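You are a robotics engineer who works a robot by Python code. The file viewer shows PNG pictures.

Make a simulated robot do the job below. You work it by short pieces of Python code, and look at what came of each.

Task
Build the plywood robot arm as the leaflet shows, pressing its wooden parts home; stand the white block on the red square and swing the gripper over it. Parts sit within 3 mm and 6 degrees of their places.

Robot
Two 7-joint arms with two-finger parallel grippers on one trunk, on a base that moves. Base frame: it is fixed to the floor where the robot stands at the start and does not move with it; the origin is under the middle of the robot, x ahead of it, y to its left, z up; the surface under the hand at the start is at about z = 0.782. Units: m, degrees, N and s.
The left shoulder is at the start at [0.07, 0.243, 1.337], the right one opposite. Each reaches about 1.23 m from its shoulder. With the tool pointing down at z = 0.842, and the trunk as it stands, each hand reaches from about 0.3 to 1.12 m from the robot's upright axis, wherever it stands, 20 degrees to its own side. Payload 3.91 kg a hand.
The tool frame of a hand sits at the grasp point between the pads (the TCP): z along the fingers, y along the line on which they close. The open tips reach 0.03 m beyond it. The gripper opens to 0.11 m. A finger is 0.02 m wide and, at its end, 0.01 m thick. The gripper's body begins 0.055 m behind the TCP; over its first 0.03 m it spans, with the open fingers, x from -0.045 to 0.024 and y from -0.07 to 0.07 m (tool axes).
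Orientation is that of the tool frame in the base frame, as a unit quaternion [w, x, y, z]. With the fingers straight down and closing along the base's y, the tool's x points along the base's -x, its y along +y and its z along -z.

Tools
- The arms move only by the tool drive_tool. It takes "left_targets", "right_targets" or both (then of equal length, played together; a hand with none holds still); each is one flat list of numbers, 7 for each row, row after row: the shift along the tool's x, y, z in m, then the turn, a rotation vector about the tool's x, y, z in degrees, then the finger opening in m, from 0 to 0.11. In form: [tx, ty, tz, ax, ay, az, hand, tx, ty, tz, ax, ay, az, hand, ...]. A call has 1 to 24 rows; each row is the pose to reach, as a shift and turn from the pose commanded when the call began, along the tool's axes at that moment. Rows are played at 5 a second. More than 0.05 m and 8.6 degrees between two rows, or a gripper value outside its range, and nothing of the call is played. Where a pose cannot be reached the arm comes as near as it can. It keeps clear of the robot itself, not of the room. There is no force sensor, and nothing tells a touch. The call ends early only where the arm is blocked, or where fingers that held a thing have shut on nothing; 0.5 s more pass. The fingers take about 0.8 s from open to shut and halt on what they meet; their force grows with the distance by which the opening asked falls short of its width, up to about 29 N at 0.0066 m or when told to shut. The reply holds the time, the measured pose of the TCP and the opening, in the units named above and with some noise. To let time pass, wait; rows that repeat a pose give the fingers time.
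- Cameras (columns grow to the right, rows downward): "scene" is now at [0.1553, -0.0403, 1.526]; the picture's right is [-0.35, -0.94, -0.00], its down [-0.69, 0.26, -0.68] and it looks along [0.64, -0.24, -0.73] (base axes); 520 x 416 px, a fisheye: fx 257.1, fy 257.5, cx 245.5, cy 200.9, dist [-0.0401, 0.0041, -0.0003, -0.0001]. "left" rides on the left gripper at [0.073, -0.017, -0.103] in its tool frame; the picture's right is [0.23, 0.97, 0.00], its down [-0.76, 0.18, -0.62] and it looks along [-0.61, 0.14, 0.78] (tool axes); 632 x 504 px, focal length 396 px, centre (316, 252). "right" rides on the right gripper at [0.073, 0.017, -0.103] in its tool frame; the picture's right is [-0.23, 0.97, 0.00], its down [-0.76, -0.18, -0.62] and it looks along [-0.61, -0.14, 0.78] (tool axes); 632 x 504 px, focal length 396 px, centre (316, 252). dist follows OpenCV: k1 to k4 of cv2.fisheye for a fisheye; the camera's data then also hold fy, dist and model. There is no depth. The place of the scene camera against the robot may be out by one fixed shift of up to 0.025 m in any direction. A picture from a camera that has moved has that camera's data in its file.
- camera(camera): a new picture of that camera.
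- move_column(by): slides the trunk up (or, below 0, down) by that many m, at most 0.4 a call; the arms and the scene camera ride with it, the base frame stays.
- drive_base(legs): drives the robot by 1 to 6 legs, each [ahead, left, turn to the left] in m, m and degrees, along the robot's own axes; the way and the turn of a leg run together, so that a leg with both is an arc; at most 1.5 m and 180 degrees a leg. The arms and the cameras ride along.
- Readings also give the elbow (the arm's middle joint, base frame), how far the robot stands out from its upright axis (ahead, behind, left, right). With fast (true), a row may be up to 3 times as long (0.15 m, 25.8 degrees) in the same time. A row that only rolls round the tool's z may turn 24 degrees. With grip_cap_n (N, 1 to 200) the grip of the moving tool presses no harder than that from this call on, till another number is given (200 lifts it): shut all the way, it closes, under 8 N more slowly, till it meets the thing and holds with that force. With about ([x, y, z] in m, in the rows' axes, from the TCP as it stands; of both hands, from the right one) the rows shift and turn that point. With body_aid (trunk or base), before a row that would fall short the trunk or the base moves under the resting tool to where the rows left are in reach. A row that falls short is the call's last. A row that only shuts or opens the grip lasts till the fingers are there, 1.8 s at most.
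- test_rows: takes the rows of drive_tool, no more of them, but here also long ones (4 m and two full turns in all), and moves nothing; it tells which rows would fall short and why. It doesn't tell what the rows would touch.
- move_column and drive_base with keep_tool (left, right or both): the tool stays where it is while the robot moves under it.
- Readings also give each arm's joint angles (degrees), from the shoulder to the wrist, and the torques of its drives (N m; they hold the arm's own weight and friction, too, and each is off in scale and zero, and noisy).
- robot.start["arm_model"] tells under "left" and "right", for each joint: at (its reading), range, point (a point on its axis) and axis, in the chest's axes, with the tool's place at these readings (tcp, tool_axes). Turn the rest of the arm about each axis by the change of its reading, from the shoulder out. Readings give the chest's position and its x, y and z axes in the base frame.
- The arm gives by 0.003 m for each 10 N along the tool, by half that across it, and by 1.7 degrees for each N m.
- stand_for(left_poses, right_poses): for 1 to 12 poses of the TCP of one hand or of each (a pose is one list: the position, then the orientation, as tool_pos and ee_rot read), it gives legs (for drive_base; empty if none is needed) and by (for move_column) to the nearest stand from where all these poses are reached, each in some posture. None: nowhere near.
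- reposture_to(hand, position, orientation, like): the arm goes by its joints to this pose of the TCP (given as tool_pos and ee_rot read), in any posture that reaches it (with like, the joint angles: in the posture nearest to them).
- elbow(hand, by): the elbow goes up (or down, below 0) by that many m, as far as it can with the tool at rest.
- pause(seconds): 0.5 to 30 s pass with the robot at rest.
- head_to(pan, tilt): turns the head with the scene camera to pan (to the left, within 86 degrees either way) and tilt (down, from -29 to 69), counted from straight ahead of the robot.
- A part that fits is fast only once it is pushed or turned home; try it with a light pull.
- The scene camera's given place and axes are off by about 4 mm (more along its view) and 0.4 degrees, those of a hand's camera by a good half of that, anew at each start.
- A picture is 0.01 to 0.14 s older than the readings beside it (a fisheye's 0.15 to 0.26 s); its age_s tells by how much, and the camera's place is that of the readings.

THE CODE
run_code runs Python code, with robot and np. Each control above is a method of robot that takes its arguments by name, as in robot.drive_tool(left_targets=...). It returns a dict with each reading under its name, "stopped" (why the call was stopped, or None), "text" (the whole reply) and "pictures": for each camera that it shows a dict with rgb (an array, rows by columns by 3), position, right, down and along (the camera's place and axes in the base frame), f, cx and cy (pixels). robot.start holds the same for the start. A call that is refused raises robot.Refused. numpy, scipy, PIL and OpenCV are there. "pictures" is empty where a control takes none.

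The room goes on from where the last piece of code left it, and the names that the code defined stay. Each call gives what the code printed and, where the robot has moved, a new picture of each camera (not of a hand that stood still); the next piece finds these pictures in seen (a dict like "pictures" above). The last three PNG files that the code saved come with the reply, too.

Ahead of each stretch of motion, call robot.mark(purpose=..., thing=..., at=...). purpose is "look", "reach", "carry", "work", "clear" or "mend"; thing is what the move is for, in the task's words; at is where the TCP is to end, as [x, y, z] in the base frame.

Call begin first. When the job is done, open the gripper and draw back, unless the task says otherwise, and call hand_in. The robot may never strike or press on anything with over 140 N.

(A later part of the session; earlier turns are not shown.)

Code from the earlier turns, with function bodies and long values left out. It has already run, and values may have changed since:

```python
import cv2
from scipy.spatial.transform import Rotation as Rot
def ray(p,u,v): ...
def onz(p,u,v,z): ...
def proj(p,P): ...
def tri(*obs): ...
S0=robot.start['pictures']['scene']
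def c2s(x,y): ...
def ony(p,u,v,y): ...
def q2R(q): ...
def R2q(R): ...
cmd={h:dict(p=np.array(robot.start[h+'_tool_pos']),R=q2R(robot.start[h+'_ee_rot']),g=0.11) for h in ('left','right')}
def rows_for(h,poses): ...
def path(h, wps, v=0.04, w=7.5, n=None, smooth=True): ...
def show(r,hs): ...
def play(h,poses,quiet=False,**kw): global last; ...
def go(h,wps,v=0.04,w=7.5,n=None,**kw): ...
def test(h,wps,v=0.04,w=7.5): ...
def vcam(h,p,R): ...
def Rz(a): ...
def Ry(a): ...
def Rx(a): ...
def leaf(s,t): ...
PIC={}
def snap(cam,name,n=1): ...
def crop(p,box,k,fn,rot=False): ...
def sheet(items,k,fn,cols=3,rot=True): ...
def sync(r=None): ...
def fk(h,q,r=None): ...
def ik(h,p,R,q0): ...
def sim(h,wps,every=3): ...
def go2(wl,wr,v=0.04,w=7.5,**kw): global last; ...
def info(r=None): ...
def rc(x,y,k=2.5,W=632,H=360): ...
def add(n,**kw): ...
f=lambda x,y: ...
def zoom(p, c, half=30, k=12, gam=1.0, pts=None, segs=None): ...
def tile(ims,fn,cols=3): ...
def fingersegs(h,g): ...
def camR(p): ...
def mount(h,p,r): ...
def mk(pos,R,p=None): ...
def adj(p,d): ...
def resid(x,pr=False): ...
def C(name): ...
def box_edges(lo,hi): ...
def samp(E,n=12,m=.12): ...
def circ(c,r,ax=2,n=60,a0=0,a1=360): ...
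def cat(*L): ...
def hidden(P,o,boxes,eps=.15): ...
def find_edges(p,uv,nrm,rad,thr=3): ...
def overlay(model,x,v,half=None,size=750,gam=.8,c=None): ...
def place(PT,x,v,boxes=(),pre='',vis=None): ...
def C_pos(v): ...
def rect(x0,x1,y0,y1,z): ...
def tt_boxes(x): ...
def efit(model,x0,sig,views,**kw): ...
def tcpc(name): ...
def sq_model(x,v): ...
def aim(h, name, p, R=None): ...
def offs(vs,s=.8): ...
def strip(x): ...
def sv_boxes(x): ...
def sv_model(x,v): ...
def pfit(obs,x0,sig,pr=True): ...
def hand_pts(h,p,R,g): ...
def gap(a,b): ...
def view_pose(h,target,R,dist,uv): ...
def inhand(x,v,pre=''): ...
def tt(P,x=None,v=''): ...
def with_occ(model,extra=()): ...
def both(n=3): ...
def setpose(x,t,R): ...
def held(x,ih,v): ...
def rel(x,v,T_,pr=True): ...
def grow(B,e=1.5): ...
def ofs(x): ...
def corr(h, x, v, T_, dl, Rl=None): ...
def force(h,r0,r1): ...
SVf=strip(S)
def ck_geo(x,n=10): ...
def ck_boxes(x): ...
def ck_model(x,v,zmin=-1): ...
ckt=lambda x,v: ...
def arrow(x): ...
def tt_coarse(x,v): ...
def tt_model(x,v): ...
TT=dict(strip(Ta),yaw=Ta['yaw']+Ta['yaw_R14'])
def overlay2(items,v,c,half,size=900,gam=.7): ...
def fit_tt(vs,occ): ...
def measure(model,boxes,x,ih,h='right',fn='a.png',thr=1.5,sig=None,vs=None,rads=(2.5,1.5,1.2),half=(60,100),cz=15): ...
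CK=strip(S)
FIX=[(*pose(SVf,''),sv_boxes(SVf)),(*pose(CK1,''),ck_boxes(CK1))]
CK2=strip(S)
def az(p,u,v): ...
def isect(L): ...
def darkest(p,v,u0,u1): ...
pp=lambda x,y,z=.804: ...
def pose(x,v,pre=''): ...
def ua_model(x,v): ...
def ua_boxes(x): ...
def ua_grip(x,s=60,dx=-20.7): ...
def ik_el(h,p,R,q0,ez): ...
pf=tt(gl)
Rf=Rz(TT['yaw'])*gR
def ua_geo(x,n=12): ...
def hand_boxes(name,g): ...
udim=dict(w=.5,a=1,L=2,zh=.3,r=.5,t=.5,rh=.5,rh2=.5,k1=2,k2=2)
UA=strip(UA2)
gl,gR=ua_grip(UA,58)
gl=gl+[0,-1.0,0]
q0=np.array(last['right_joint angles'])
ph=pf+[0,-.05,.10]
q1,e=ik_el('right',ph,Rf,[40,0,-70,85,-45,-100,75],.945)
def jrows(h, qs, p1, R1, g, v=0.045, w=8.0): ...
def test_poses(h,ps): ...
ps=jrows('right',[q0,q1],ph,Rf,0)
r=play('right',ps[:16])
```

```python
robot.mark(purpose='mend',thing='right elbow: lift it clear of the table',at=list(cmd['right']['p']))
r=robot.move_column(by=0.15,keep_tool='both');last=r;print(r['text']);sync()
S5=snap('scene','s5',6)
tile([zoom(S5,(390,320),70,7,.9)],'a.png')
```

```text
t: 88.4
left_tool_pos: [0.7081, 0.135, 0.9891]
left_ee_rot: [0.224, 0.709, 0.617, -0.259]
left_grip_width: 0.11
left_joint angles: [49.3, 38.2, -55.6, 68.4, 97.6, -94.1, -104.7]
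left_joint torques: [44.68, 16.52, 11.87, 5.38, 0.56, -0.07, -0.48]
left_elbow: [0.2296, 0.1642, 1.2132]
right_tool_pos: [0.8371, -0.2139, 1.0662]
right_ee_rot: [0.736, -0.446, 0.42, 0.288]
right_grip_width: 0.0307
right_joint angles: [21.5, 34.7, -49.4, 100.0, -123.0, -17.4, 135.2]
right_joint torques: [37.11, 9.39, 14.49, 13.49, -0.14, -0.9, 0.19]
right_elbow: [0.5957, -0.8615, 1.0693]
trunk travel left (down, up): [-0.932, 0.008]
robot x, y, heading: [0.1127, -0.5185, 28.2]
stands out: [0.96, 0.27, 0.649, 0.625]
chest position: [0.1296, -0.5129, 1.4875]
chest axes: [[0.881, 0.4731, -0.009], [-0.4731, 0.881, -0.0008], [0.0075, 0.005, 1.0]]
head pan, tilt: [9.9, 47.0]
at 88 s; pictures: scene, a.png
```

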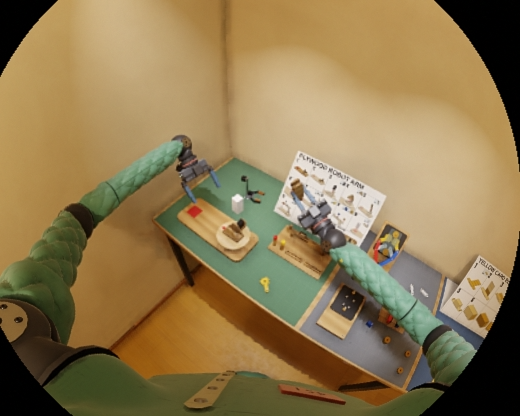

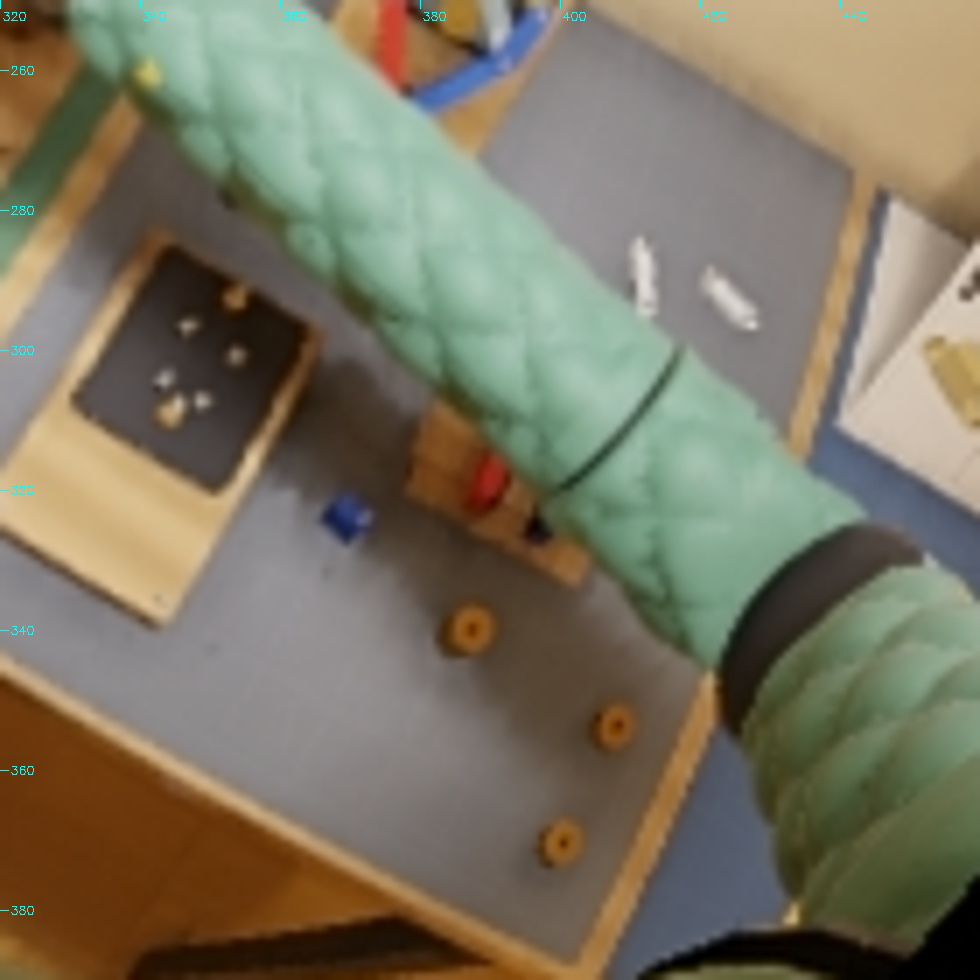

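```python
for a,b in [((379,187.5),(407.7,353.8)),((388.3,199),(400,370.5)),((360.3,192.5),(387,340)),((340.7,194),(369.5,324.3))]: print(onz(S0,*a,.792),onz(S5,*b,.792))
q0=np.array(last['right_joint angles'])
ph=pf+[0,-.02,.085]
for ez in(1.0,1.03,1.06,1.1):
    for P_ in(ph,pf): q1,e=ik_el('right',P_,Rf,[40,0,-70,85,-45,-100,75],ez);print(ez,q1.round(),round(e,1),fk('right',q1)[2][3])
q1,e=ik_el('right',ph,Rf,[40,0,-70,85,-45,-100,75],1.06)
ps=jrows('right',[q0,q1],ph,Rf,0,v=.035,w=7);print(len(ps))
for a,b,g in ps[1::2]:
    Rp=b*gR.inv();print(a.round(3),(a+Rp.apply((np.array([[0,0,0],[0,39,165]])-gl)/1000)).round(3).ravel(),gap((cmd['left']['p'],cmd['left']['R'],.11),(a,b,.03)))
test_poses('right',ps+[(pf+[0,0,.065],Rf,0),(pf+[0,0,.03],Rf,0),(pf,Rf,0)])
```

```text
[ 0.6556 -0.8835  0.792 ] [ 0.653 -0.886  0.792]
[ 0.58   -0.8789  0.792 ] [ 0.5784 -0.8849  0.792 ]
[ 0.6636 -0.7656  0.792 ] [ 0.6634 -0.7697  0.792 ]
[ 0.6888 -0.6697  0.792 ] [ 0.6851 -0.6707  0.792 ]
1.0 [ 22.  -6. -58.  78. -75. -88.  69.] 0.0 [ 0.4419 -0.515   1.    ]
1.0 [ 18. -13. -50.  64. -85. -81.  79.] 0.0 [ 0.3853 -0.4804  1.    ]
1.03 [ 30.  -2. -70.  78. -62. -98.  73.] 0.0 [ 0.518  -0.5149  1.03  ]
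1.03 [ 29.  -6. -71.  64. -63. -94.  83.] 0.0 [ 0.4897 -0.4844  1.03  ]
1.06 [  37.   -0.  -78.   78.  -53. -104.   77.] 0.0 [ 0.5657 -0.5068  1.06  ]
1.06 [  36.   -5.  -82.   64.  -51. -101.   87.] 0.0 [ 0.5393 -0.4734  1.06  ]
1.1 [  44.    1.  -88.   78.  -43. -110.   82.] 0.0 [ 0.6106 -0.4908  1.1   ]
1.1 [  44.   -4.  -94.   64.  -37. -107.   93.] 0.0 [ 0.5824 -0.4525  1.1   ]
14
[ 0.825 -0.18   1.076] [ 0.867 -0.144  1.006  0.795 -0.175  1.156] 0.262
[ 0.812 -0.14   1.08 ] [ 0.856 -0.1    1.013  0.786 -0.144  1.162] 0.222
[ 0.797 -0.105  1.072] [ 0.843 -0.069  1.003  0.778 -0.111  1.155] 0.173
[ 0.775 -0.075  1.054] [ 0.819 -0.049  0.98   0.765 -0.077  1.138] 0.135
[ 0.744 -0.051  1.033] [ 0.782 -0.039  0.953  0.744 -0.046  1.118] 0.11
[ 0.706 -0.033  1.015] [ 0.734 -0.036  0.93   0.718 -0.018  1.098] 0.081
[ 0.673 -0.022  1.004] [ 0.694 -0.038  0.919  0.695  0.     1.084] 0.069
every row is in reach
at 88 s; pictures: scene
```

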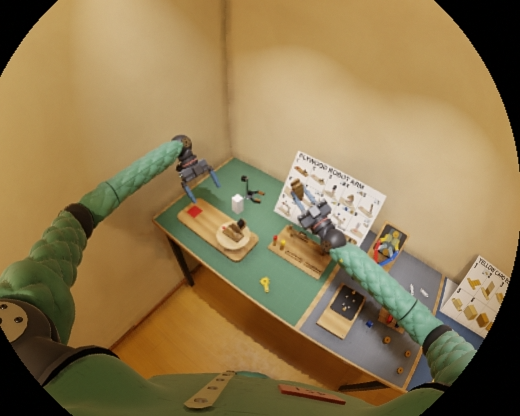

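```python
robot.mark(purpose='carry',thing='wooden upper arm',at=list(pf))
r=play('right',ps[:-1]+[(pf+[0,-.015,.081],Rf,0),(pf+[-.001,-.004,.071],Rf,0),(pf+[-.001,0,.064],Rf,0)]);info()
ihU=(gR.inv().apply(-np.array([-21.8,15.2,85.3])),gR.inv())
S,T_,v=measure(ua_model,ua_boxes,UA,ihU,rads=(5,3,2,1.5),sig=dict(x=2,y=2,z=2,yaw=1,rx=1,ry=1),half=(150,170),cz=50) if False else (None,None,None)
UA.pop('RB',None)
S,T_,v=None,None,None
vs=both(4);v=vs[1];S=held(UA,ihU,v);occ=[(*pose(S,''),grow(ua_boxes(S)))]+FIX
T_=fit_tt(vs[:1],occ)
ms=with_occ(ua_model,FIX)
S=efit(ms,dict(S,**ofs(T_)),dict(x=3,y=3,z=3,yaw=1,rx=1,ry=1,**udim,**offs(vs[1:],2)),vs,rads=(6,4,2.5,1.5,1.5));rel(S,vs[0],T_)
ih=inhand(S,v);print(ih[1].inv().apply(-ih[0]),np.degrees((ih[1]*gR).as_rotvec()))
tile([overlay2([(ms,S),(with_occ(tt_model,occ),T_)],vs[0],(320,170),165,1000),overlay2([(ms,S)],v,(300,170),165,1000)],'a.png')
```

```text
right t 93.7 pos [ 0.6706 -0.0004  0.9828] err mm [-1.7  1.8 -0.7] rot err [-0.06  0.07  0.06] grip 0.0307 stop None
left [49.4, 38.1, -55.6, 68.6, 97.5, -94.1, -104.2] elbow [0.2282, 0.1648, 1.214]
right [24.2, -7.0, -61.4, 74.1, -72.4, -90.8, 72.4] elbow [0.4549, -0.5055, 1.0106]
views L26 R26 tcp by camera [0.7073 0.1355 0.9915] [ 0.6693 -0.0014  0.9824]
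yaw=-1.82(0.13) oxL26=-0.87(0.08) oyL26=-0.93(0.32) ozL26=0.64(0.23)
{'L26': (343, 0.27)}
x=693.55(0.17) y=-16.77(1.52) z=897.49(0.73) yaw=-3.01(0.34) rx=0.25(0.63) ry=-0.75(0.15) w=14.66(0.22) a=16.16(0.64) L=124.84(2.00) zh=30.10(0.29) r=17.18(0.30) t=11.51(0.10) rh=3.37(0.07) rh2=2.88(0.50) k1=31.24(0.69) k2=36.93(0.68) oxR26=-0.12(1.64) oyR26=-0.52(1.51) ozR26=0.34(0.80)
{'L26': (62, 0.08), 'R26': (59, 0.14)}
L26 rel mm [-0.    2.13 63.96] rx ry yaw [ 0.25 -0.75 -1.19]
[-23.8672  14.9443  84.8471] [ 1.2998 -0.3841  0.0626]
at 94 s; pictures: scene, right, a.png
```

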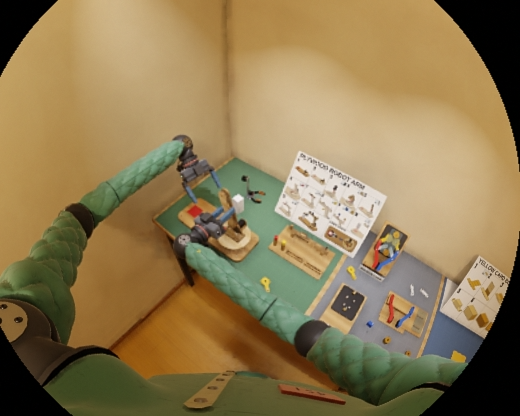

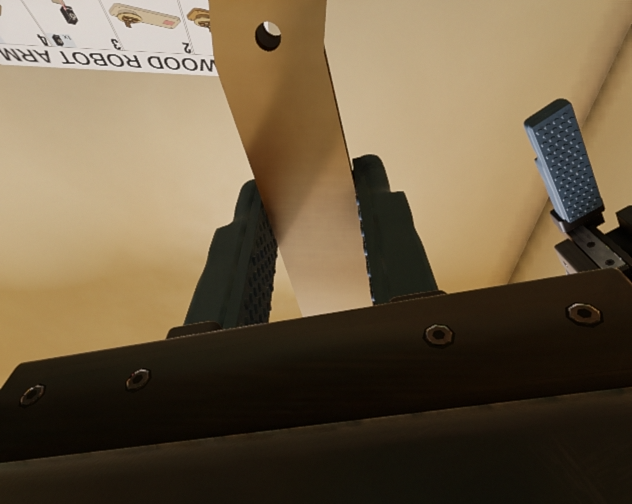

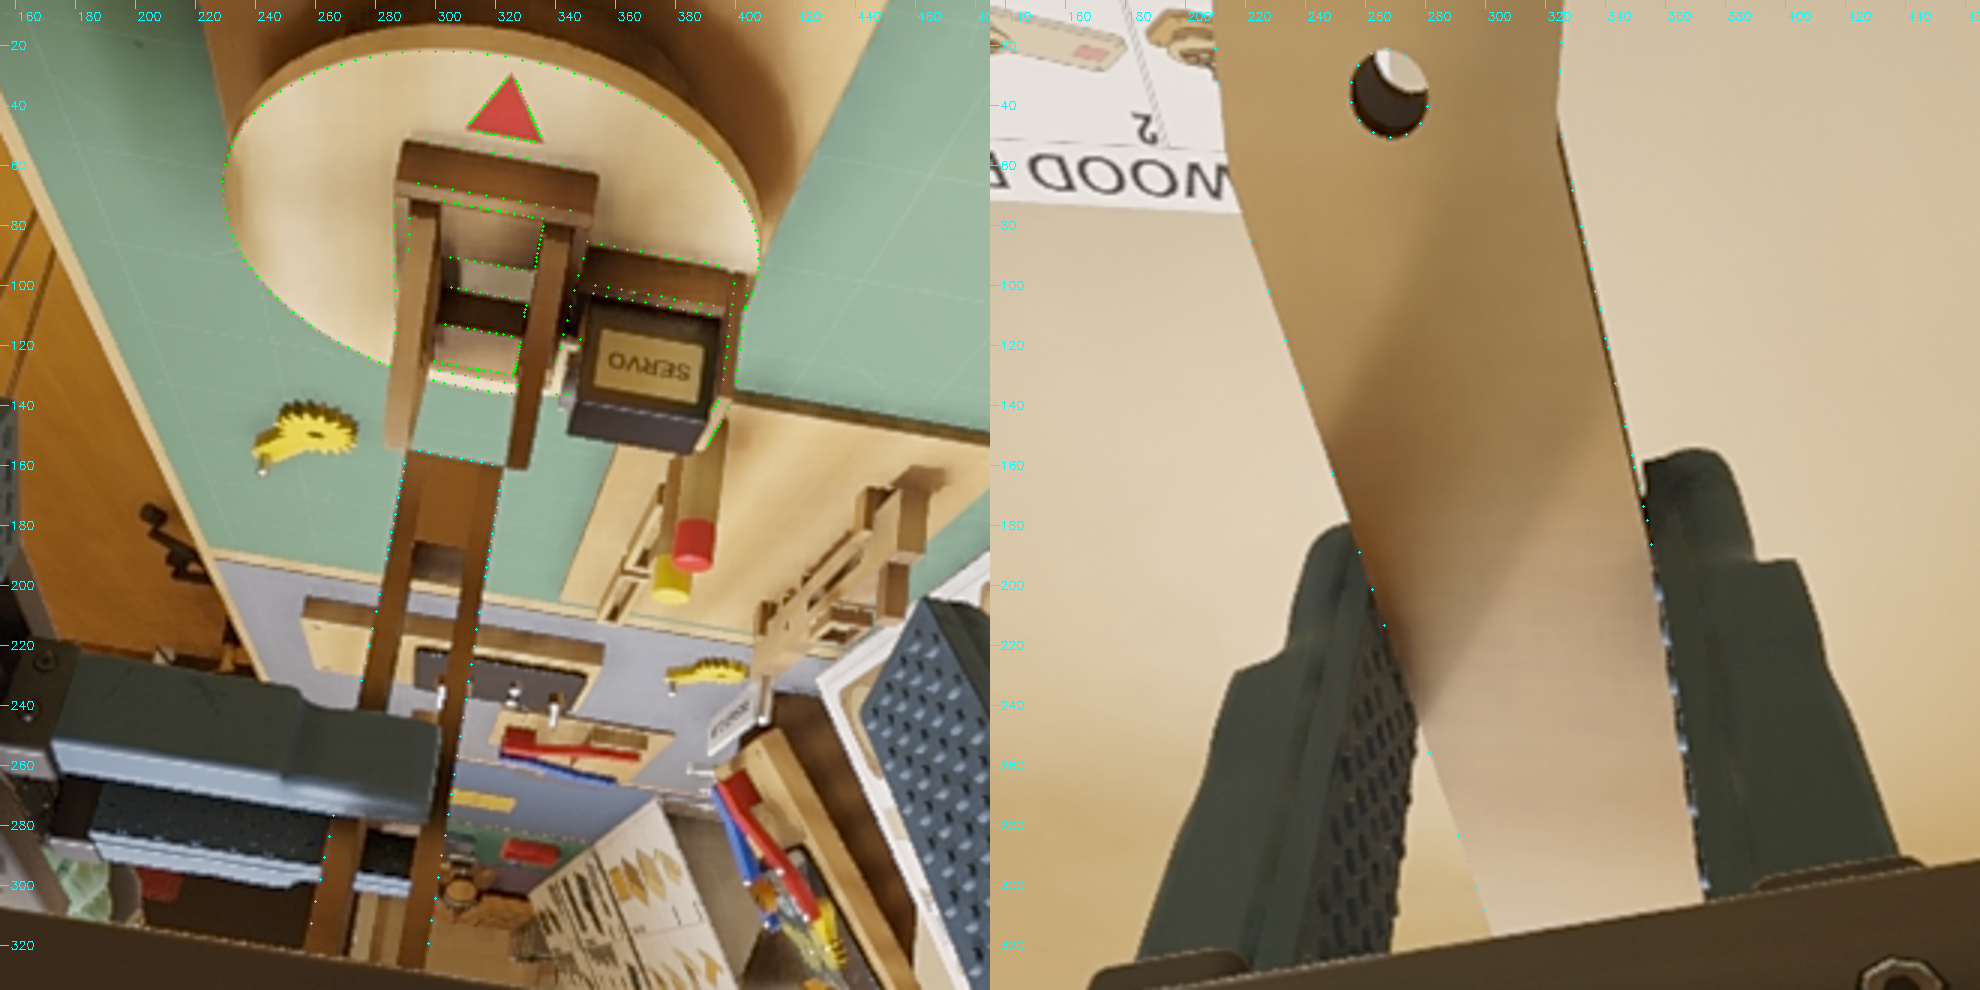

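```python
S['yaw']=T_['yaw']-.2;UA=strip(S);ihU=inhand(S,v);r0=last
T_.update(ofs(S))
p,R=corr('right',S,v,T_,[0.1,0.5,58],Rx(.1)*Ry(-.1))
r=play('right',[(p,R,0)]+[(p+[0,0,-d/1000],R,0) for d in (4,10,18,28,37,42)]);force('right',r0,r)
def meas_ua(fn='a.png'):
    vs=both(4);l,v=vs;S=held(UA,ihU,v);occ=[(*pose(S,''),grow(ua_boxes(S)))]+FIX
    T_=fit_tt([l],occ)
    K=setpose(CK2,*[f(pose(T_,'')) for f in(lambda a:a[0]+a[1].apply([-15.3,.06,0]),lambda a:a[1])])
    mk_=with_occ(lambda x,u:ck_model(x,u,17))
    K=efit(mk_,K,{'ox'+v:.5,'oy'+v:3,'oz'+v:3},[v],rads=(10,6,3,1.5),thr=1.5);T_.update(ofs(K))
    for k in 'xyz': S[k]-=T_['o'+k+v]
    S.update(ofs(T_));print('by grip',end=' ');rel(S,v,T_)
    ms=with_occ(ua_model,FIX)
    S=efit(ms,S,dict(x=3,y=3,z=3,rx=.5,ry=.5),vs,rads=(4,2.5,1.5,1.5));rel(S,l,T_)
    tile([overlay2([(ms,S),(with_occ(tt_model,occ),T_)],l,(320,130),100,1000),overlay2([(ms,S),(mk_,K)],v,(280,100),100,1000)],fn)
    return S,T_,v
S,T_,v=meas_ua()
```

```text
right t 95.6 pos [ 0.6697 -0.0016  0.9425] err mm [-3.6  2.1  6.8] rot err [-0.51 -0.87 -0.5 ] grip 0.0299 stop None
dtorque [-12.13   6.14   0.75 -11.     6.52   1.32   0.3 ] push N [  6.1   6.1 -31.1]
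views L27 R27 tcp by camera [0.7069 0.1349 0.9917] [ 0.6669 -0.0024  0.9418]
yaw=2.61(0.15) oxL27=-0.76(0.09) oyL27=-0.98(0.33) ozL27=0.69(0.24)
{'L27': (290, 0.29)}
oxR27=0.05(0.49) oyR27=-0.42(0.15) ozR27=1.48(0.14)
{'R27': (16, 0.35)}
by grip R27 rel mm [-2.15  0.2  22.48] rx ry yaw [-0.27 -1.04 -5.  ]
x=693.26(0.24) y=-18.56(0.23) z=855.70(0.19) rx=0.42(0.15) ry=-1.44(0.14)
{'L27': (56, 0.77), 'R27': (25, 0.19)}
L27 rel mm [-0.21  0.35 22.17] rx ry yaw [ 0.42 -1.44 -5.  ]
at 96 s; pictures: scene, right, a.png
```

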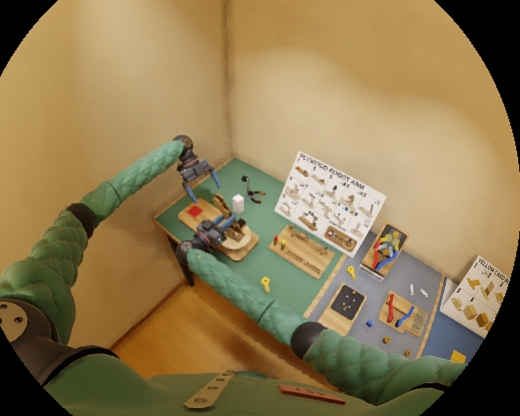

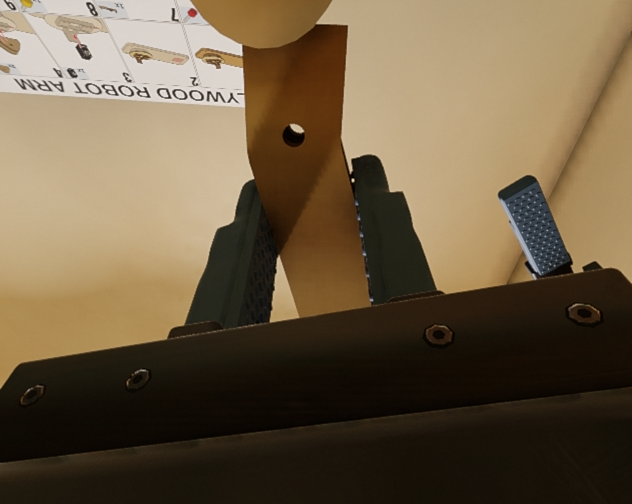

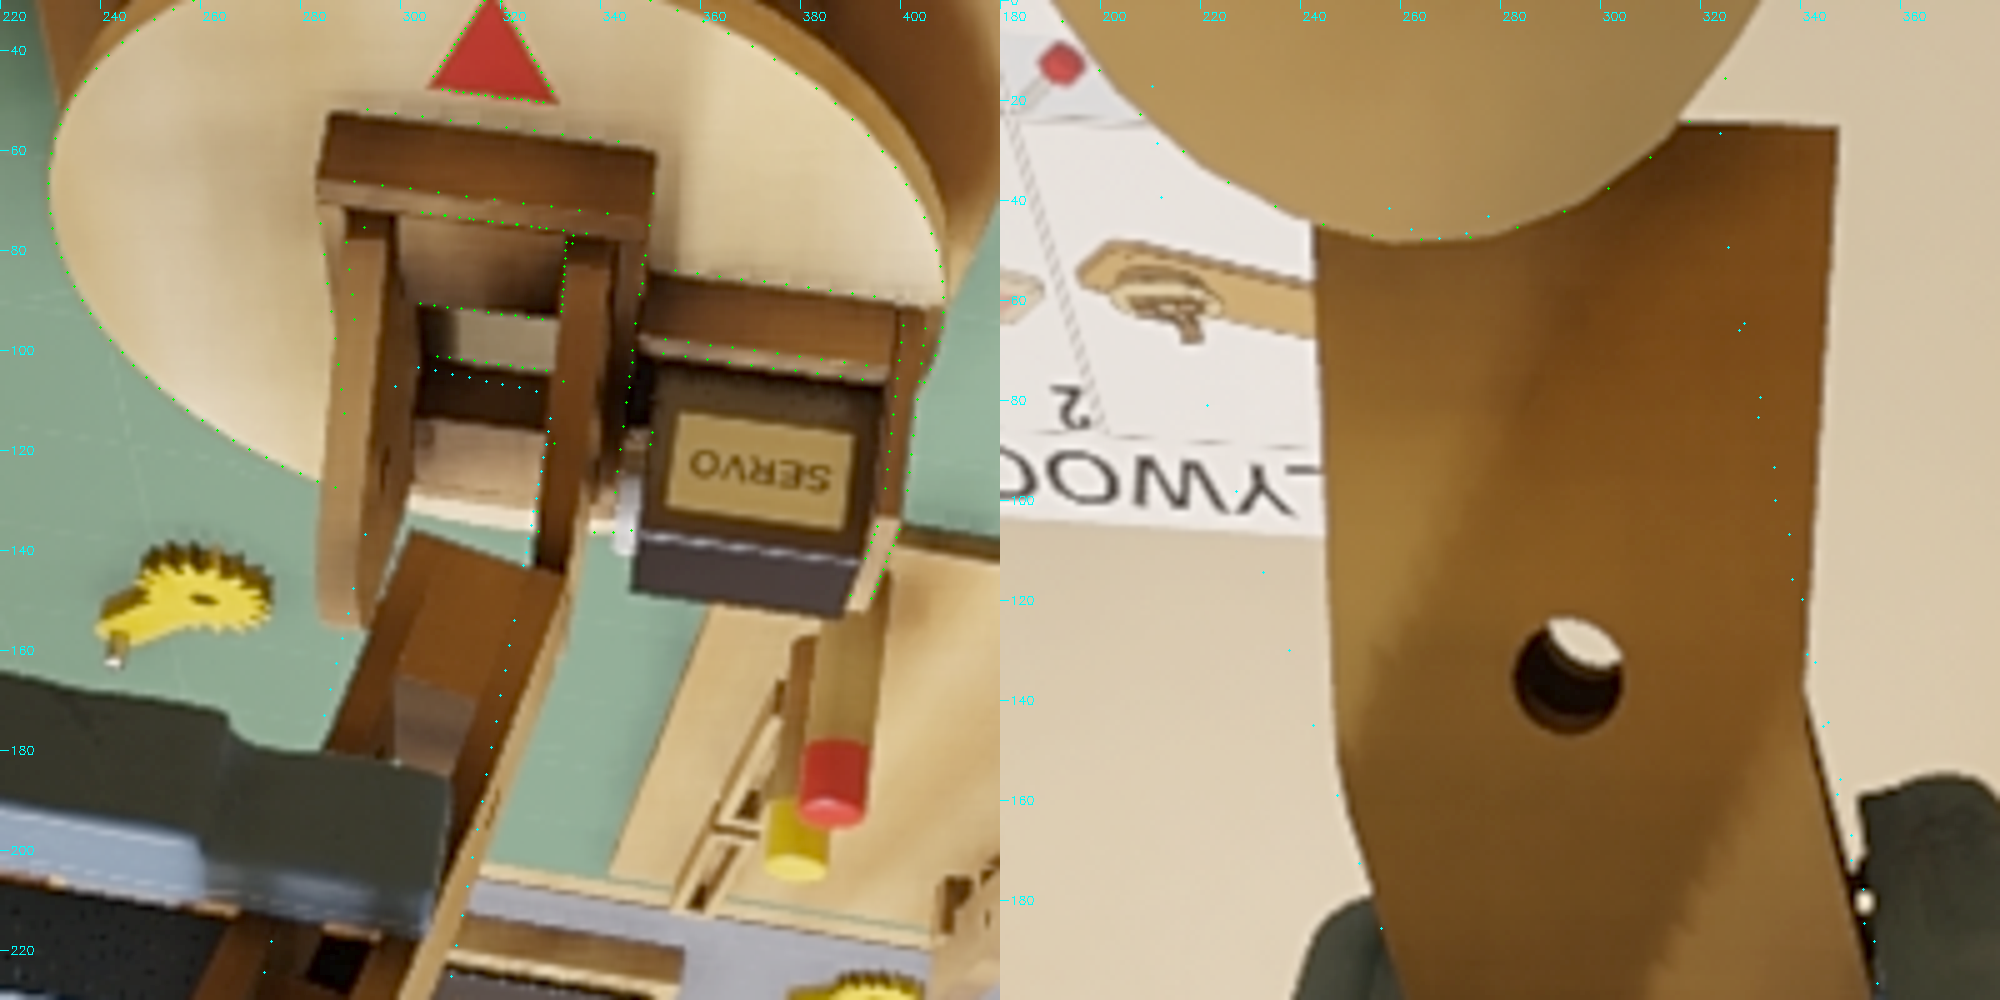

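```python
TT['yaw']=T_['yaw']
robot.mark(purpose='mend',thing='wooden upper arm: lift it off the cheeks',at=list(cmd['right']['p']+[0,0,.024]))
c=cmd['right'];r0b=last
r=play('right',[(c['p']+[0,0,d/1000],c['R'],0) for d in (6,12,18,24)]);force('right',r0,r)
l,v=both(4)
tile([zoom(PIC[l],(310,180),150,3,.8),zoom(PIC[v],(300,160),160,3,.8)],'a.png')
```

```text
right t 96.7 pos [ 0.6743 -0.0037  0.9593] err mm [ 1.   0.  -0.4] rot err [ 0.09  0.16 -0.08] grip 0.0296 stop None
dtorque [ 0.24 -0.59 -0.55 -1.01  0.18 -0.13 -0.03] push N [-0.7 -0.5 -1. ]
views L28 R28 tcp by camera [0.7073 0.1351 0.9918] [ 0.6712 -0.0037  0.9591]
at 97 s; pictures: scene, right, a.png
```

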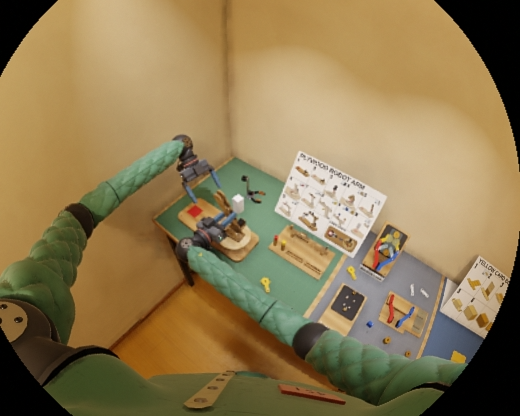

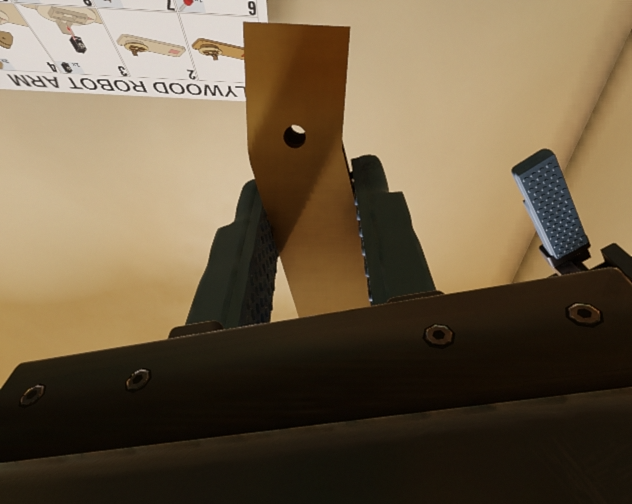

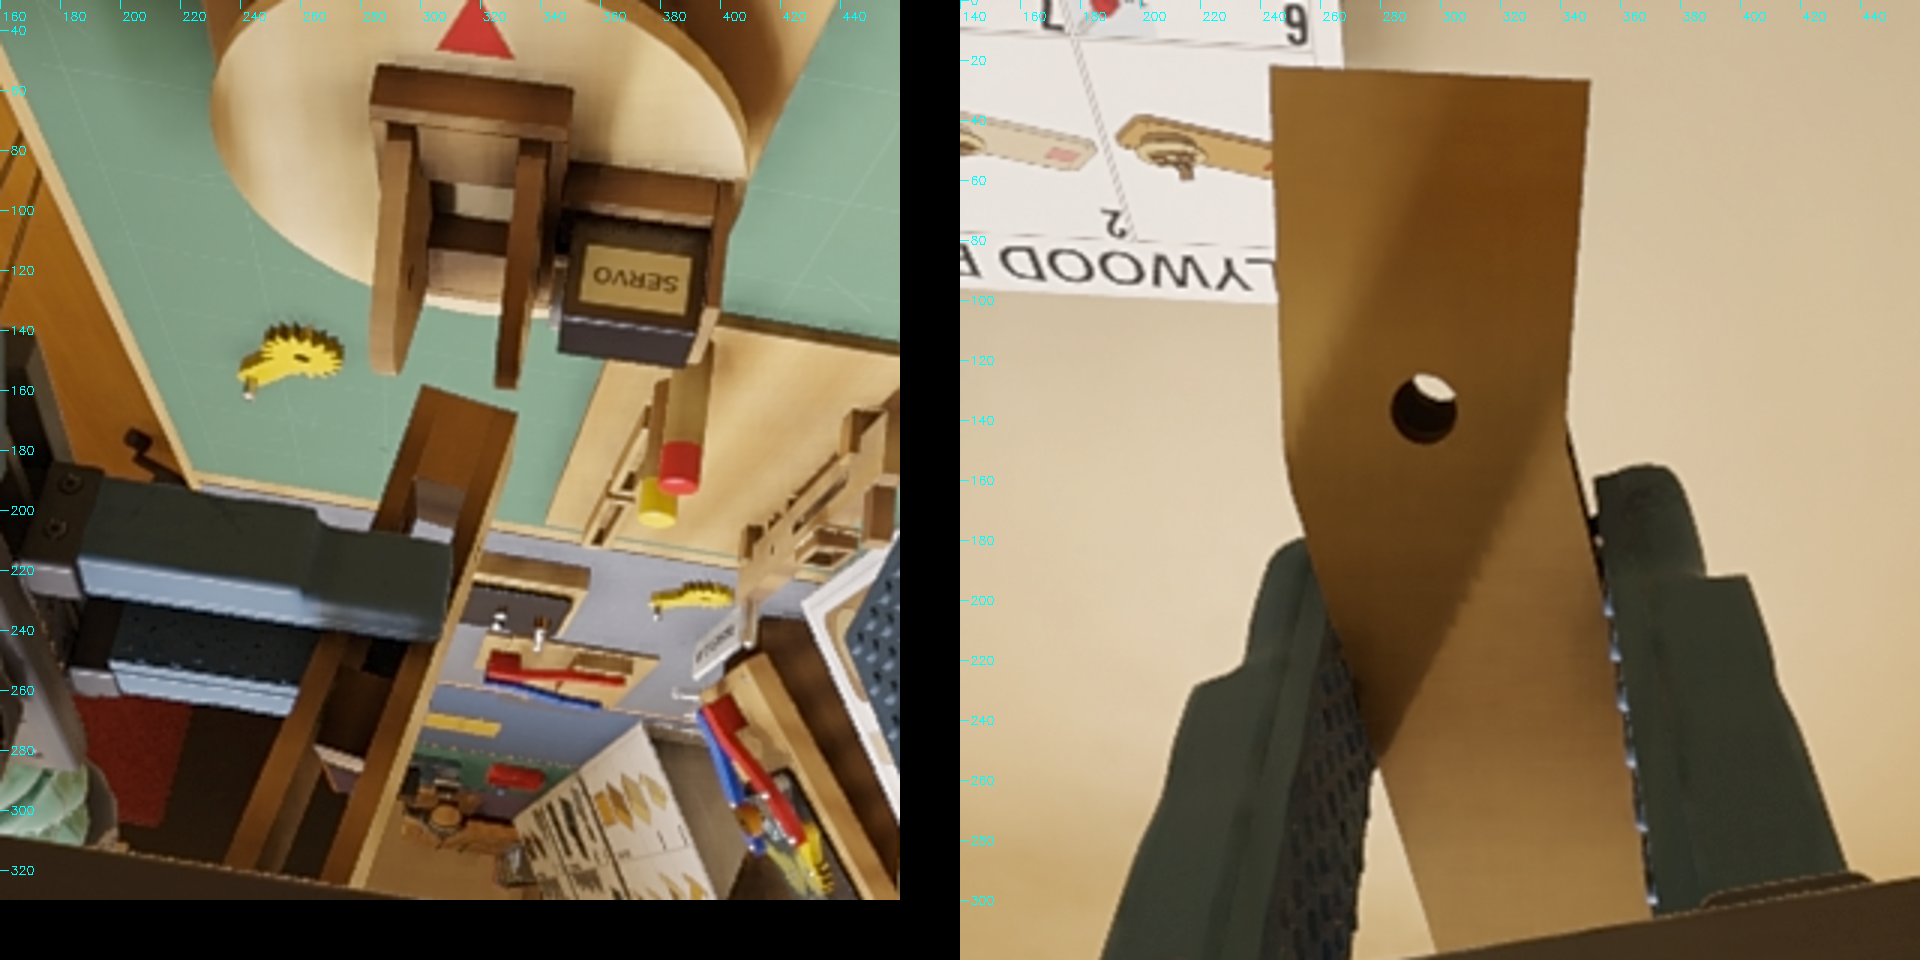

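```python
vs=[l,v]
T_=fit_tt([l],FIX);TT['yaw']=T_['yaw']
def onTT(x,dl,T0=None,Rl=None):
    t,R=pose(strip(T0 or TT),'');return setpose(x,t+R.apply(dl),R if Rl is None else R*Rl)
def setfix():
    global FIX
    FIX=[(*pose(onTT(x,dl),''),b(x)) for x,dl,b in PARTS]
PARTS=[(SVf,[42.6,-.3,0],sv_boxes),(CK,[15.38,.23,0],ck_boxes),(CK,[-15.3,.06,0],ck_boxes)];setfix()
ob=[(v,'-t,-w,0',(140+310/3,66/3)),(v,'-t,w,0',(140+630.5/3,80/3)),(v,'-t,0,zh',(140+464/3,408/3)),(v,'-t,w,k1',(140+606/3,420/3)),(l,'-t,w,0',(160+422/3,30+385/3)),(l,'t,w,0',(160+517/3,30+412/3))]
S=pfit(ob,dict(UA,x=700,y=-12,z=897,yaw=1,ry=-11,rx=0,k1=32,**ofs(T_)),dict(x=5,y=5,z=5,yaw=5,rx=5,ry=5,**offs([v],1.5)))
ms=with_occ(ua_model,FIX)
S=efit(ms,S,dict(x=3,y=3,z=3,yaw=3,rx=3,ry=3,**udim,**offs([v],2)),vs,rads=(6,4,2.5,1.5,1.5));rel(S,l,T_)
ih=inhand(S,v);print(ih[1].inv().apply(-ih[0]),np.degrees((ih[1]*gR).as_rotvec()))
Ks=[]
for dl in([15.38,.23,0],[-15.3,.06,0]):
    m_=with_occ(lambda x,u:ck_model(x,u,13));K=efit(m_,dict(onTT(CK,dl),**ofs(T_)),dict(x=1,z=1,ry=1,t=.3),[l],rads=(2,1.5),thr=1.5);rel(K,l,T_);Ks.append((m_,K))
tile([overlay2([(ms,S)]+Ks,l,(310,180),150,1000),overlay2([(ms,S)],v,(300,160),160,1000)],'a.png')
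```

```text
yaw=2.86(0.14) oxL28=-0.35(0.08) oyL28=-1.04(0.31) ozL28=-0.34(0.22)
{'L28': (343, 0.29)}
x=699.09(0.55) y=-13.71(1.29) z=902.77(0.65) yaw=-9.00(2.01) rx=0.15(0.31) ry=-4.12(0.98) oxR28=1.96(0.61) oyR28=0.08(1.28) ozR28=0.06(0.66)
 res [-0.7  0.1  0.3 -0.1  1.1 -1.1 -0.7  1.   0.1 -0.2  0.1  0.2]
x=699.14(0.15) y=-13.46(1.51) z=902.91(0.73) yaw=-8.12(0.44) rx=0.43(0.17) ry=-7.93(0.13) w=14.60(0.13) a=15.73(0.34) L=124.81(2.00) zh=30.11(0.25) r=17.28(0.45) t=11.60(0.13) rh=3.44(0.09) rh2=2.88(0.50) k1=32.17(0.76) k2=37.06(1.17) oxR28=1.57(1.05) oyR28=-0.07(1.50) ozR28=0.58(0.74)
{'L28': (88, 0.38), 'R28': (90, 0.13)}
L28 rel mm [ 5.92  5.15 69.39] rx ry yaw [  0.43  -7.93 -10.98]
[-22.6465   5.9745  59.2356] [ 8.3839 -6.6464 -0.2432]
x=708.02(0.30) z=833.48(0.29) ry=0.95(0.41) t=2.69(0.09)
{'L28': (80, 0.29)}
L28 rel mm [14.57  0.27 -0.04] rx ry yaw [0.   0.95 0.  ]
x=678.07(0.26) z=833.54(0.24) ry=-0.14(0.38) t=3.00(0.09)
{'L28': (82, 0.21)}
L28 rel mm [-15.42   0.07   0.01] rx ry yaw [-0.   -0.14  0.  ]
at 97 s; pictures: a.png
```

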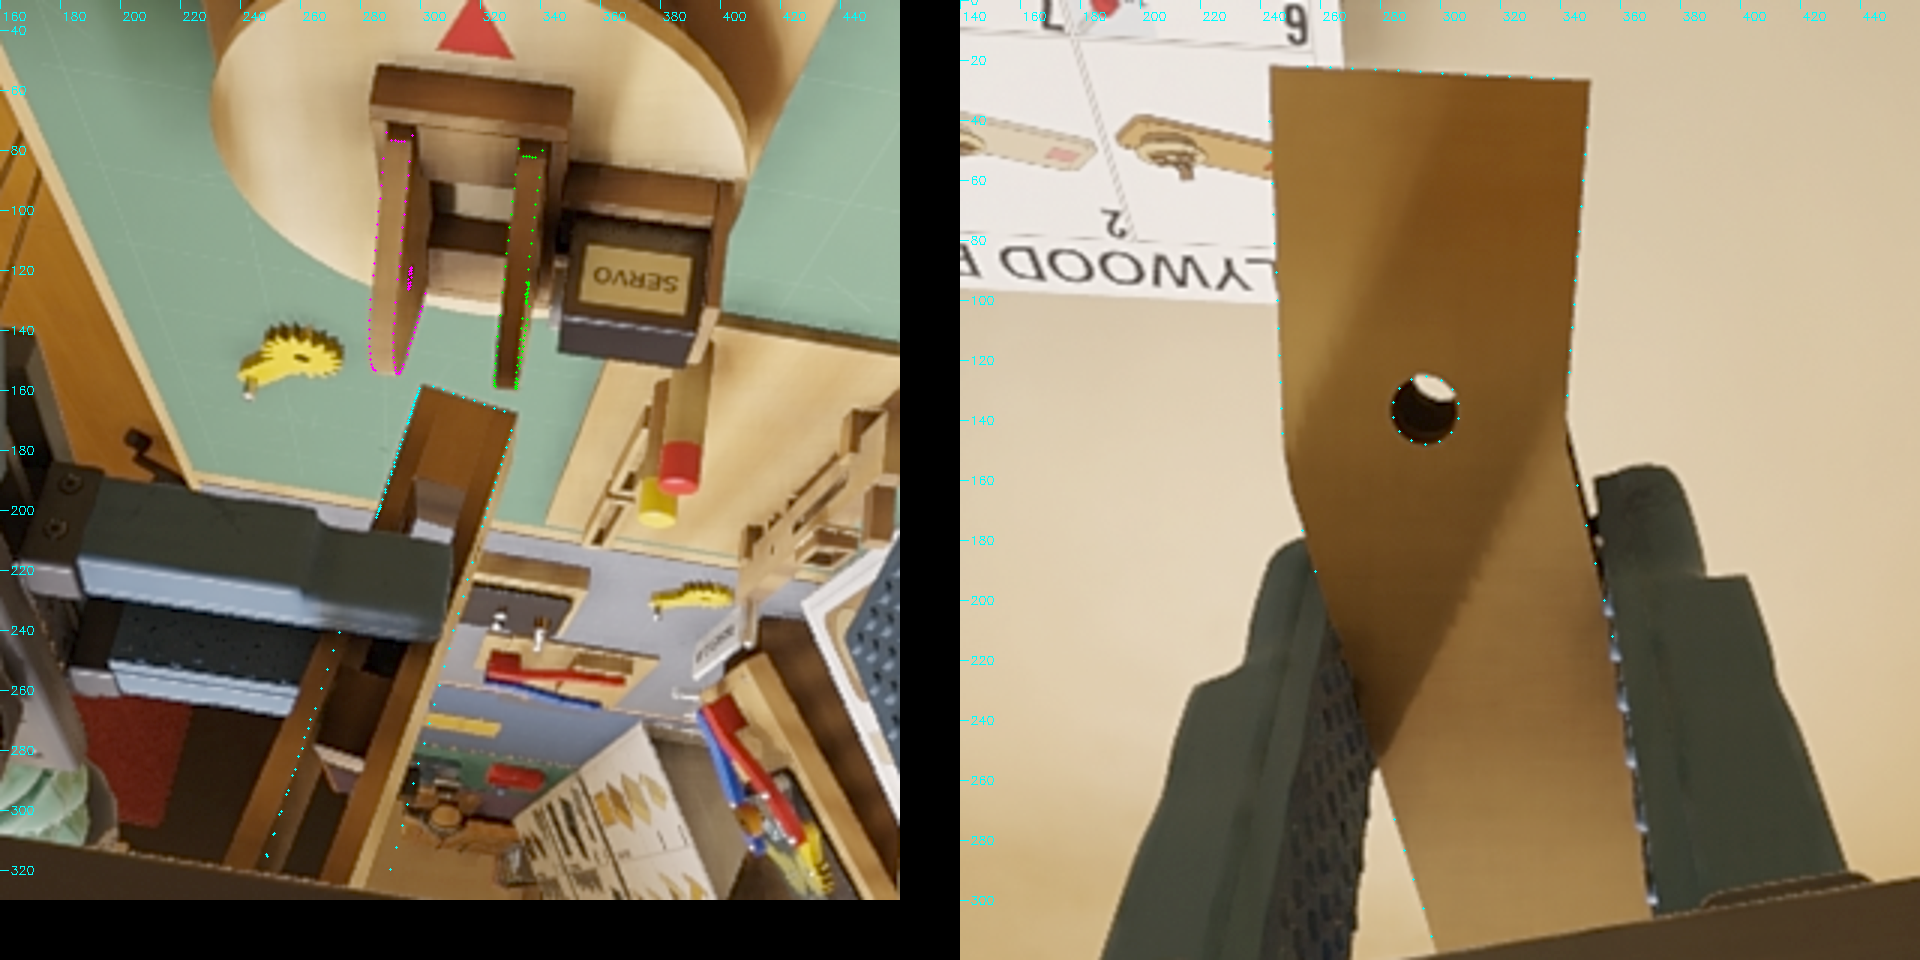

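```python
a_,Ra=tcpc(v);res=[]
for b in(-10.5,-12):
    Rp=Ra*Rot.from_rotvec(np.radians([0,b,0]))*gR.inv()
    x0=dict(setpose(dict(UA,k1=32.5),[S['x'],S['y'],S['z']],Rp),**ofs(T_))
    x0=pfit(ob,x0,dict(x=5,y=5,z=5,yaw=.1,rx=2,ry=.1,**offs([v],1.5)))
    x1=efit(ms,x0,dict(x=3,y=3,z=3,yaw=3,rx=3,ry=3,**udim,**offs([v],2)),vs,rads=(5,4,2.5,1.5,1.5));rel(x1,l,T_)
    ih=inhand(x1,v);print(ih[1].inv().apply(-ih[0]),np.degrees((ih[1]*gR).as_rotvec()));res.append(x1)
S=res[-1]
tile([overlay2([(ms,S)],l,(290,235),90,1000),overlay2([(ms,S)],v,(300,160),160,1000)],'a.png')
```

```text
x=701.54(0.24) y=-12.34(1.28) z=903.93(0.62) yaw=1.02(0.10) rx=-1.64(0.20) ry=-9.28(0.10) oxR28=3.19(0.48) oyR28=0.10(1.27) ozR28=0.29(0.63)
 res [ 0.6  0.1 -1.3 -1.2  1.  -2.1 -0.2  3.4  0.1 -0.3  0.1  0.4]
x=700.93(0.14) y=-12.58(1.50) z=903.66(0.73) yaw=-3.24(0.30) rx=-0.18(0.24) ry=-10.63(0.13) w=14.67(0.13) a=16.32(0.39) L=124.83(2.00) zh=30.22(0.25) r=17.20(0.47) t=11.63(0.10) rh=3.43(0.08) rh2=2.88(0.50) k1=32.88(0.71) k2=36.66(0.99) oxR28=1.69(1.06) oyR28=-0.18(1.50) ozR28=0.66(0.75)
{'L28': (111, 0.19), 'R28': (63, 0.1)}
L28 rel mm [ 7.76  5.94 70.13] rx ry yaw [ -0.18 -10.63  -6.1 ]
[-21.2375   7.043   59.7355] [  4.5062 -10.5734  -0.5841]
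x=701.64(0.24) y=-12.20(1.28) z=904.04(0.62) yaw=1.45(0.10) rx=-1.79(0.20) ry=-10.71(0.10) oxR28=3.48(0.48) oyR28=0.01(1.27) ozR28=0.51(0.63)
 res [ 0.8  0.1 -1.5 -1.4  0.9 -2.  -0.2  3.6  0.2 -0.7  0.   0.7]
x=700.94(0.14) y=-12.54(1.50) z=903.67(0.73) yaw=-3.24(0.30) rx=-0.18(0.24) ry=-10.64(0.13) w=14.68(0.13) a=16.33(0.39) L=124.83(2.00) zh=30.24(0.25) r=17.19(0.47) t=11.63(0.10) rh=3.43(0.08) rh2=2.88(0.50) k1=32.90(0.71) k2=36.81(1.08) oxR28=1.76(1.06) oyR28=-0.23(1.50) ozR28=0.66(0.75)
{'L28': (111, 0.19), 'R28': (62, 0.1)}
L28 rel mm [ 7.76  5.98 70.15] rx ry yaw [ -0.18 -10.64  -6.11]
[-21.3132   7.0449  59.7386] [  4.5088 -10.5754  -0.5825]
at 97 s; pictures: a.png
```

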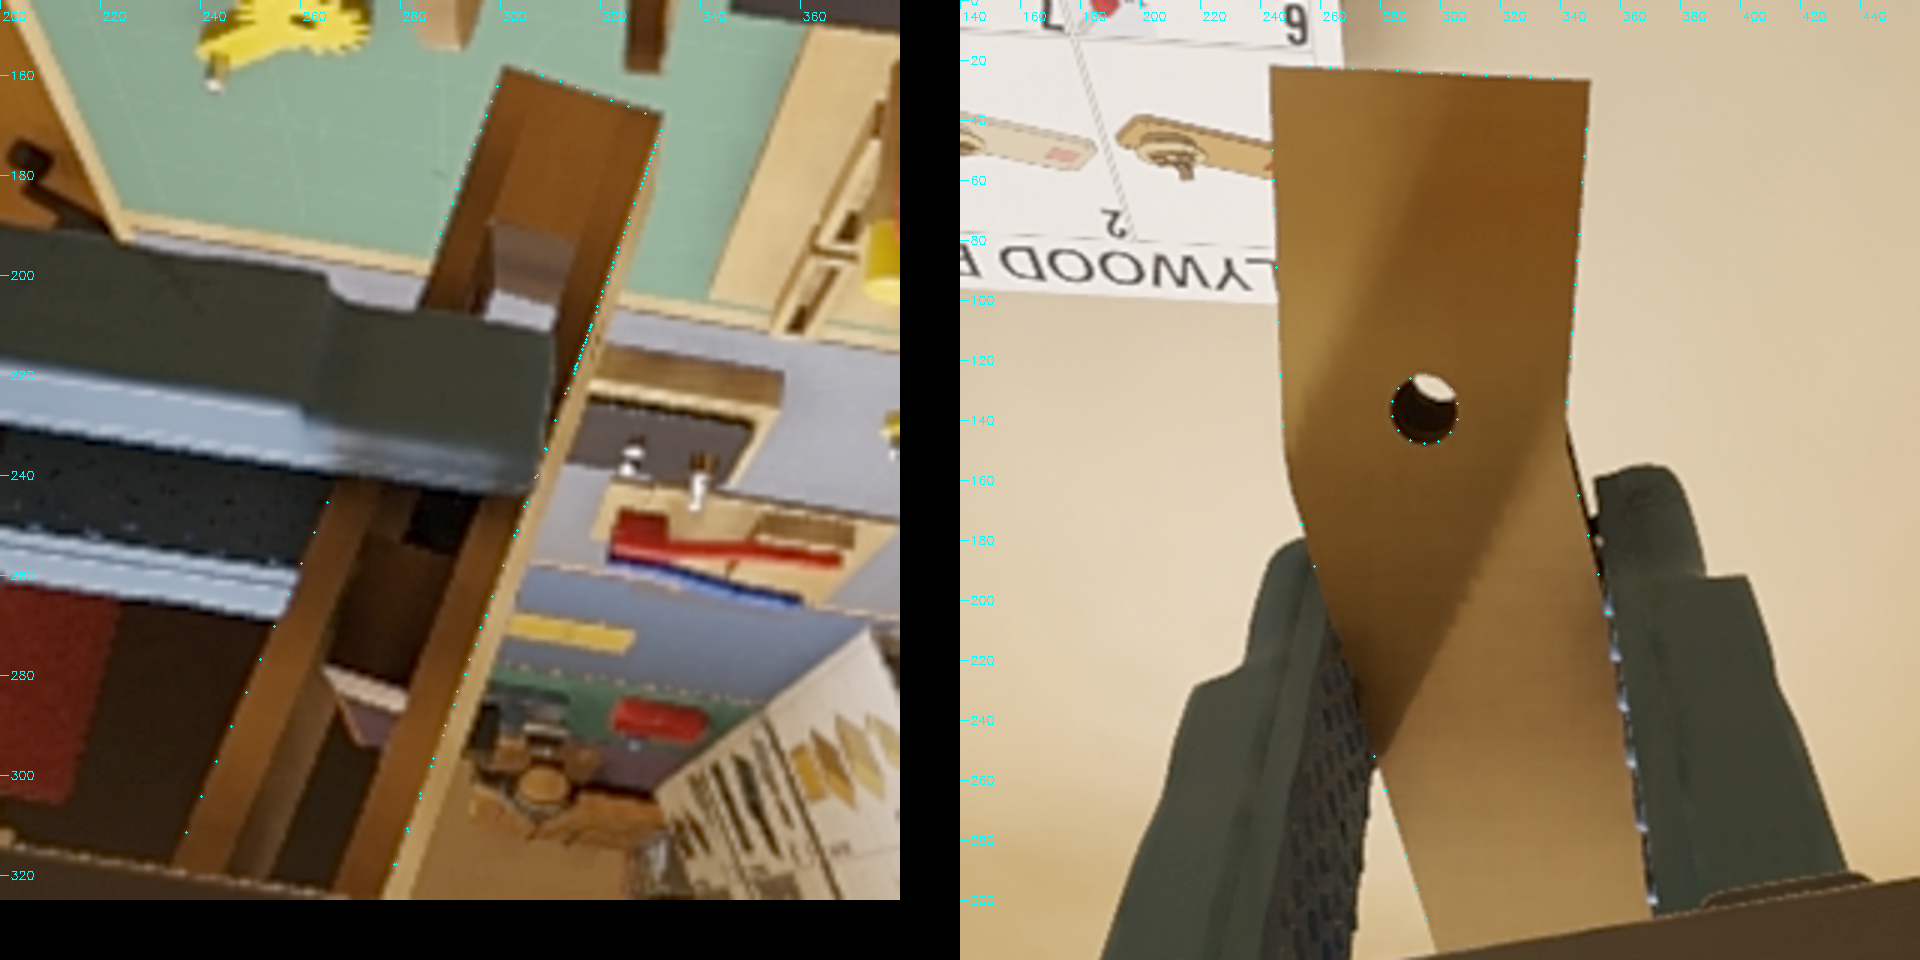

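```python
def ua_model2(x,v):
    P,T,V=ua_model(x,v)
    Pf,Tf=circ([x['t'],0,x['zh']],x['rh'],0,60);t,R=pose(x,v);o=R.inv().apply(C_pos(v)*1000-t)
    s=(-x['t']-Pf[:,0])/(o[0]-Pf[:,0]);Q=Pf+s[:,None]*(o-Pf);vis=(np.hypot(Q[:,1],Q[:,2]-x['zh'])<x['rh']-.5)&(o[0]<-20)
    P2,T2,V2=place((Pf,Tf),x,v,vis=vis);return np.r_[P,P2],np.r_[T,T2],np.r_[V,V2]
ms=with_occ(ua_model2,FIX)
def ov3(items,v,c,half,size=900,gam=.7):
    k=max(1,int(size/(2*half)));a=zoom(PIC[v],c,half,k,gam);x0,y0=int(c[0]-half),int(c[1]-half)
    for (m,x),col in zip(items,[(0,0,255),(255,0,0),(255,0,255)]):
        P,T,vis=m(x,v)
        for q in proj(C(v),P[vis]/1000): cv2.circle(a,(int((q[0]-x0)*k),int((q[1]-y0)*k)),2,col,-1)
    return a
S2_=efit(ms,S,dict(x=3,y=3,z=3,yaw=3,rx=3,ry=3,**udim,**offs([v],2)),vs,rads=(4,2.5,1.5,1.5));rel(S2_,l,T_)
tile([ov3([(ms,S2_)],v,(294,136),20,640),ov3([(ms,S2_)],l,(270,285),40,640),ov3([(ms,S2_)],l,(310,190),40,640),zoom(PIC['R26'],(268,36),20,16,.7),ov3([(ms,S2_)],v,(345,170),40,640)],'a.png')
```

```text
x=700.98(0.13) y=-12.42(1.49) z=903.70(0.73) yaw=-3.37(0.28) rx=-0.14(0.24) ry=-10.70(0.12) w=14.67(0.13) a=16.37(0.39) L=124.82(2.00) zh=30.28(0.24) r=17.23(0.47) t=11.63(0.10) rh=3.45(0.08) rh2=2.88(0.50) k1=32.98(0.70) k2=36.64(0.99) oxR28=1.68(1.06) oyR28=-0.36(1.49) ozR28=0.63(0.74)
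{'L28': (111, 0.18), 'R28': (75, 0.14)}
L28 rel mm [ 7.81  6.1  70.18] rx ry yaw [ -0.14 -10.7   -6.23]
at 97 s; pictures: a.png
```

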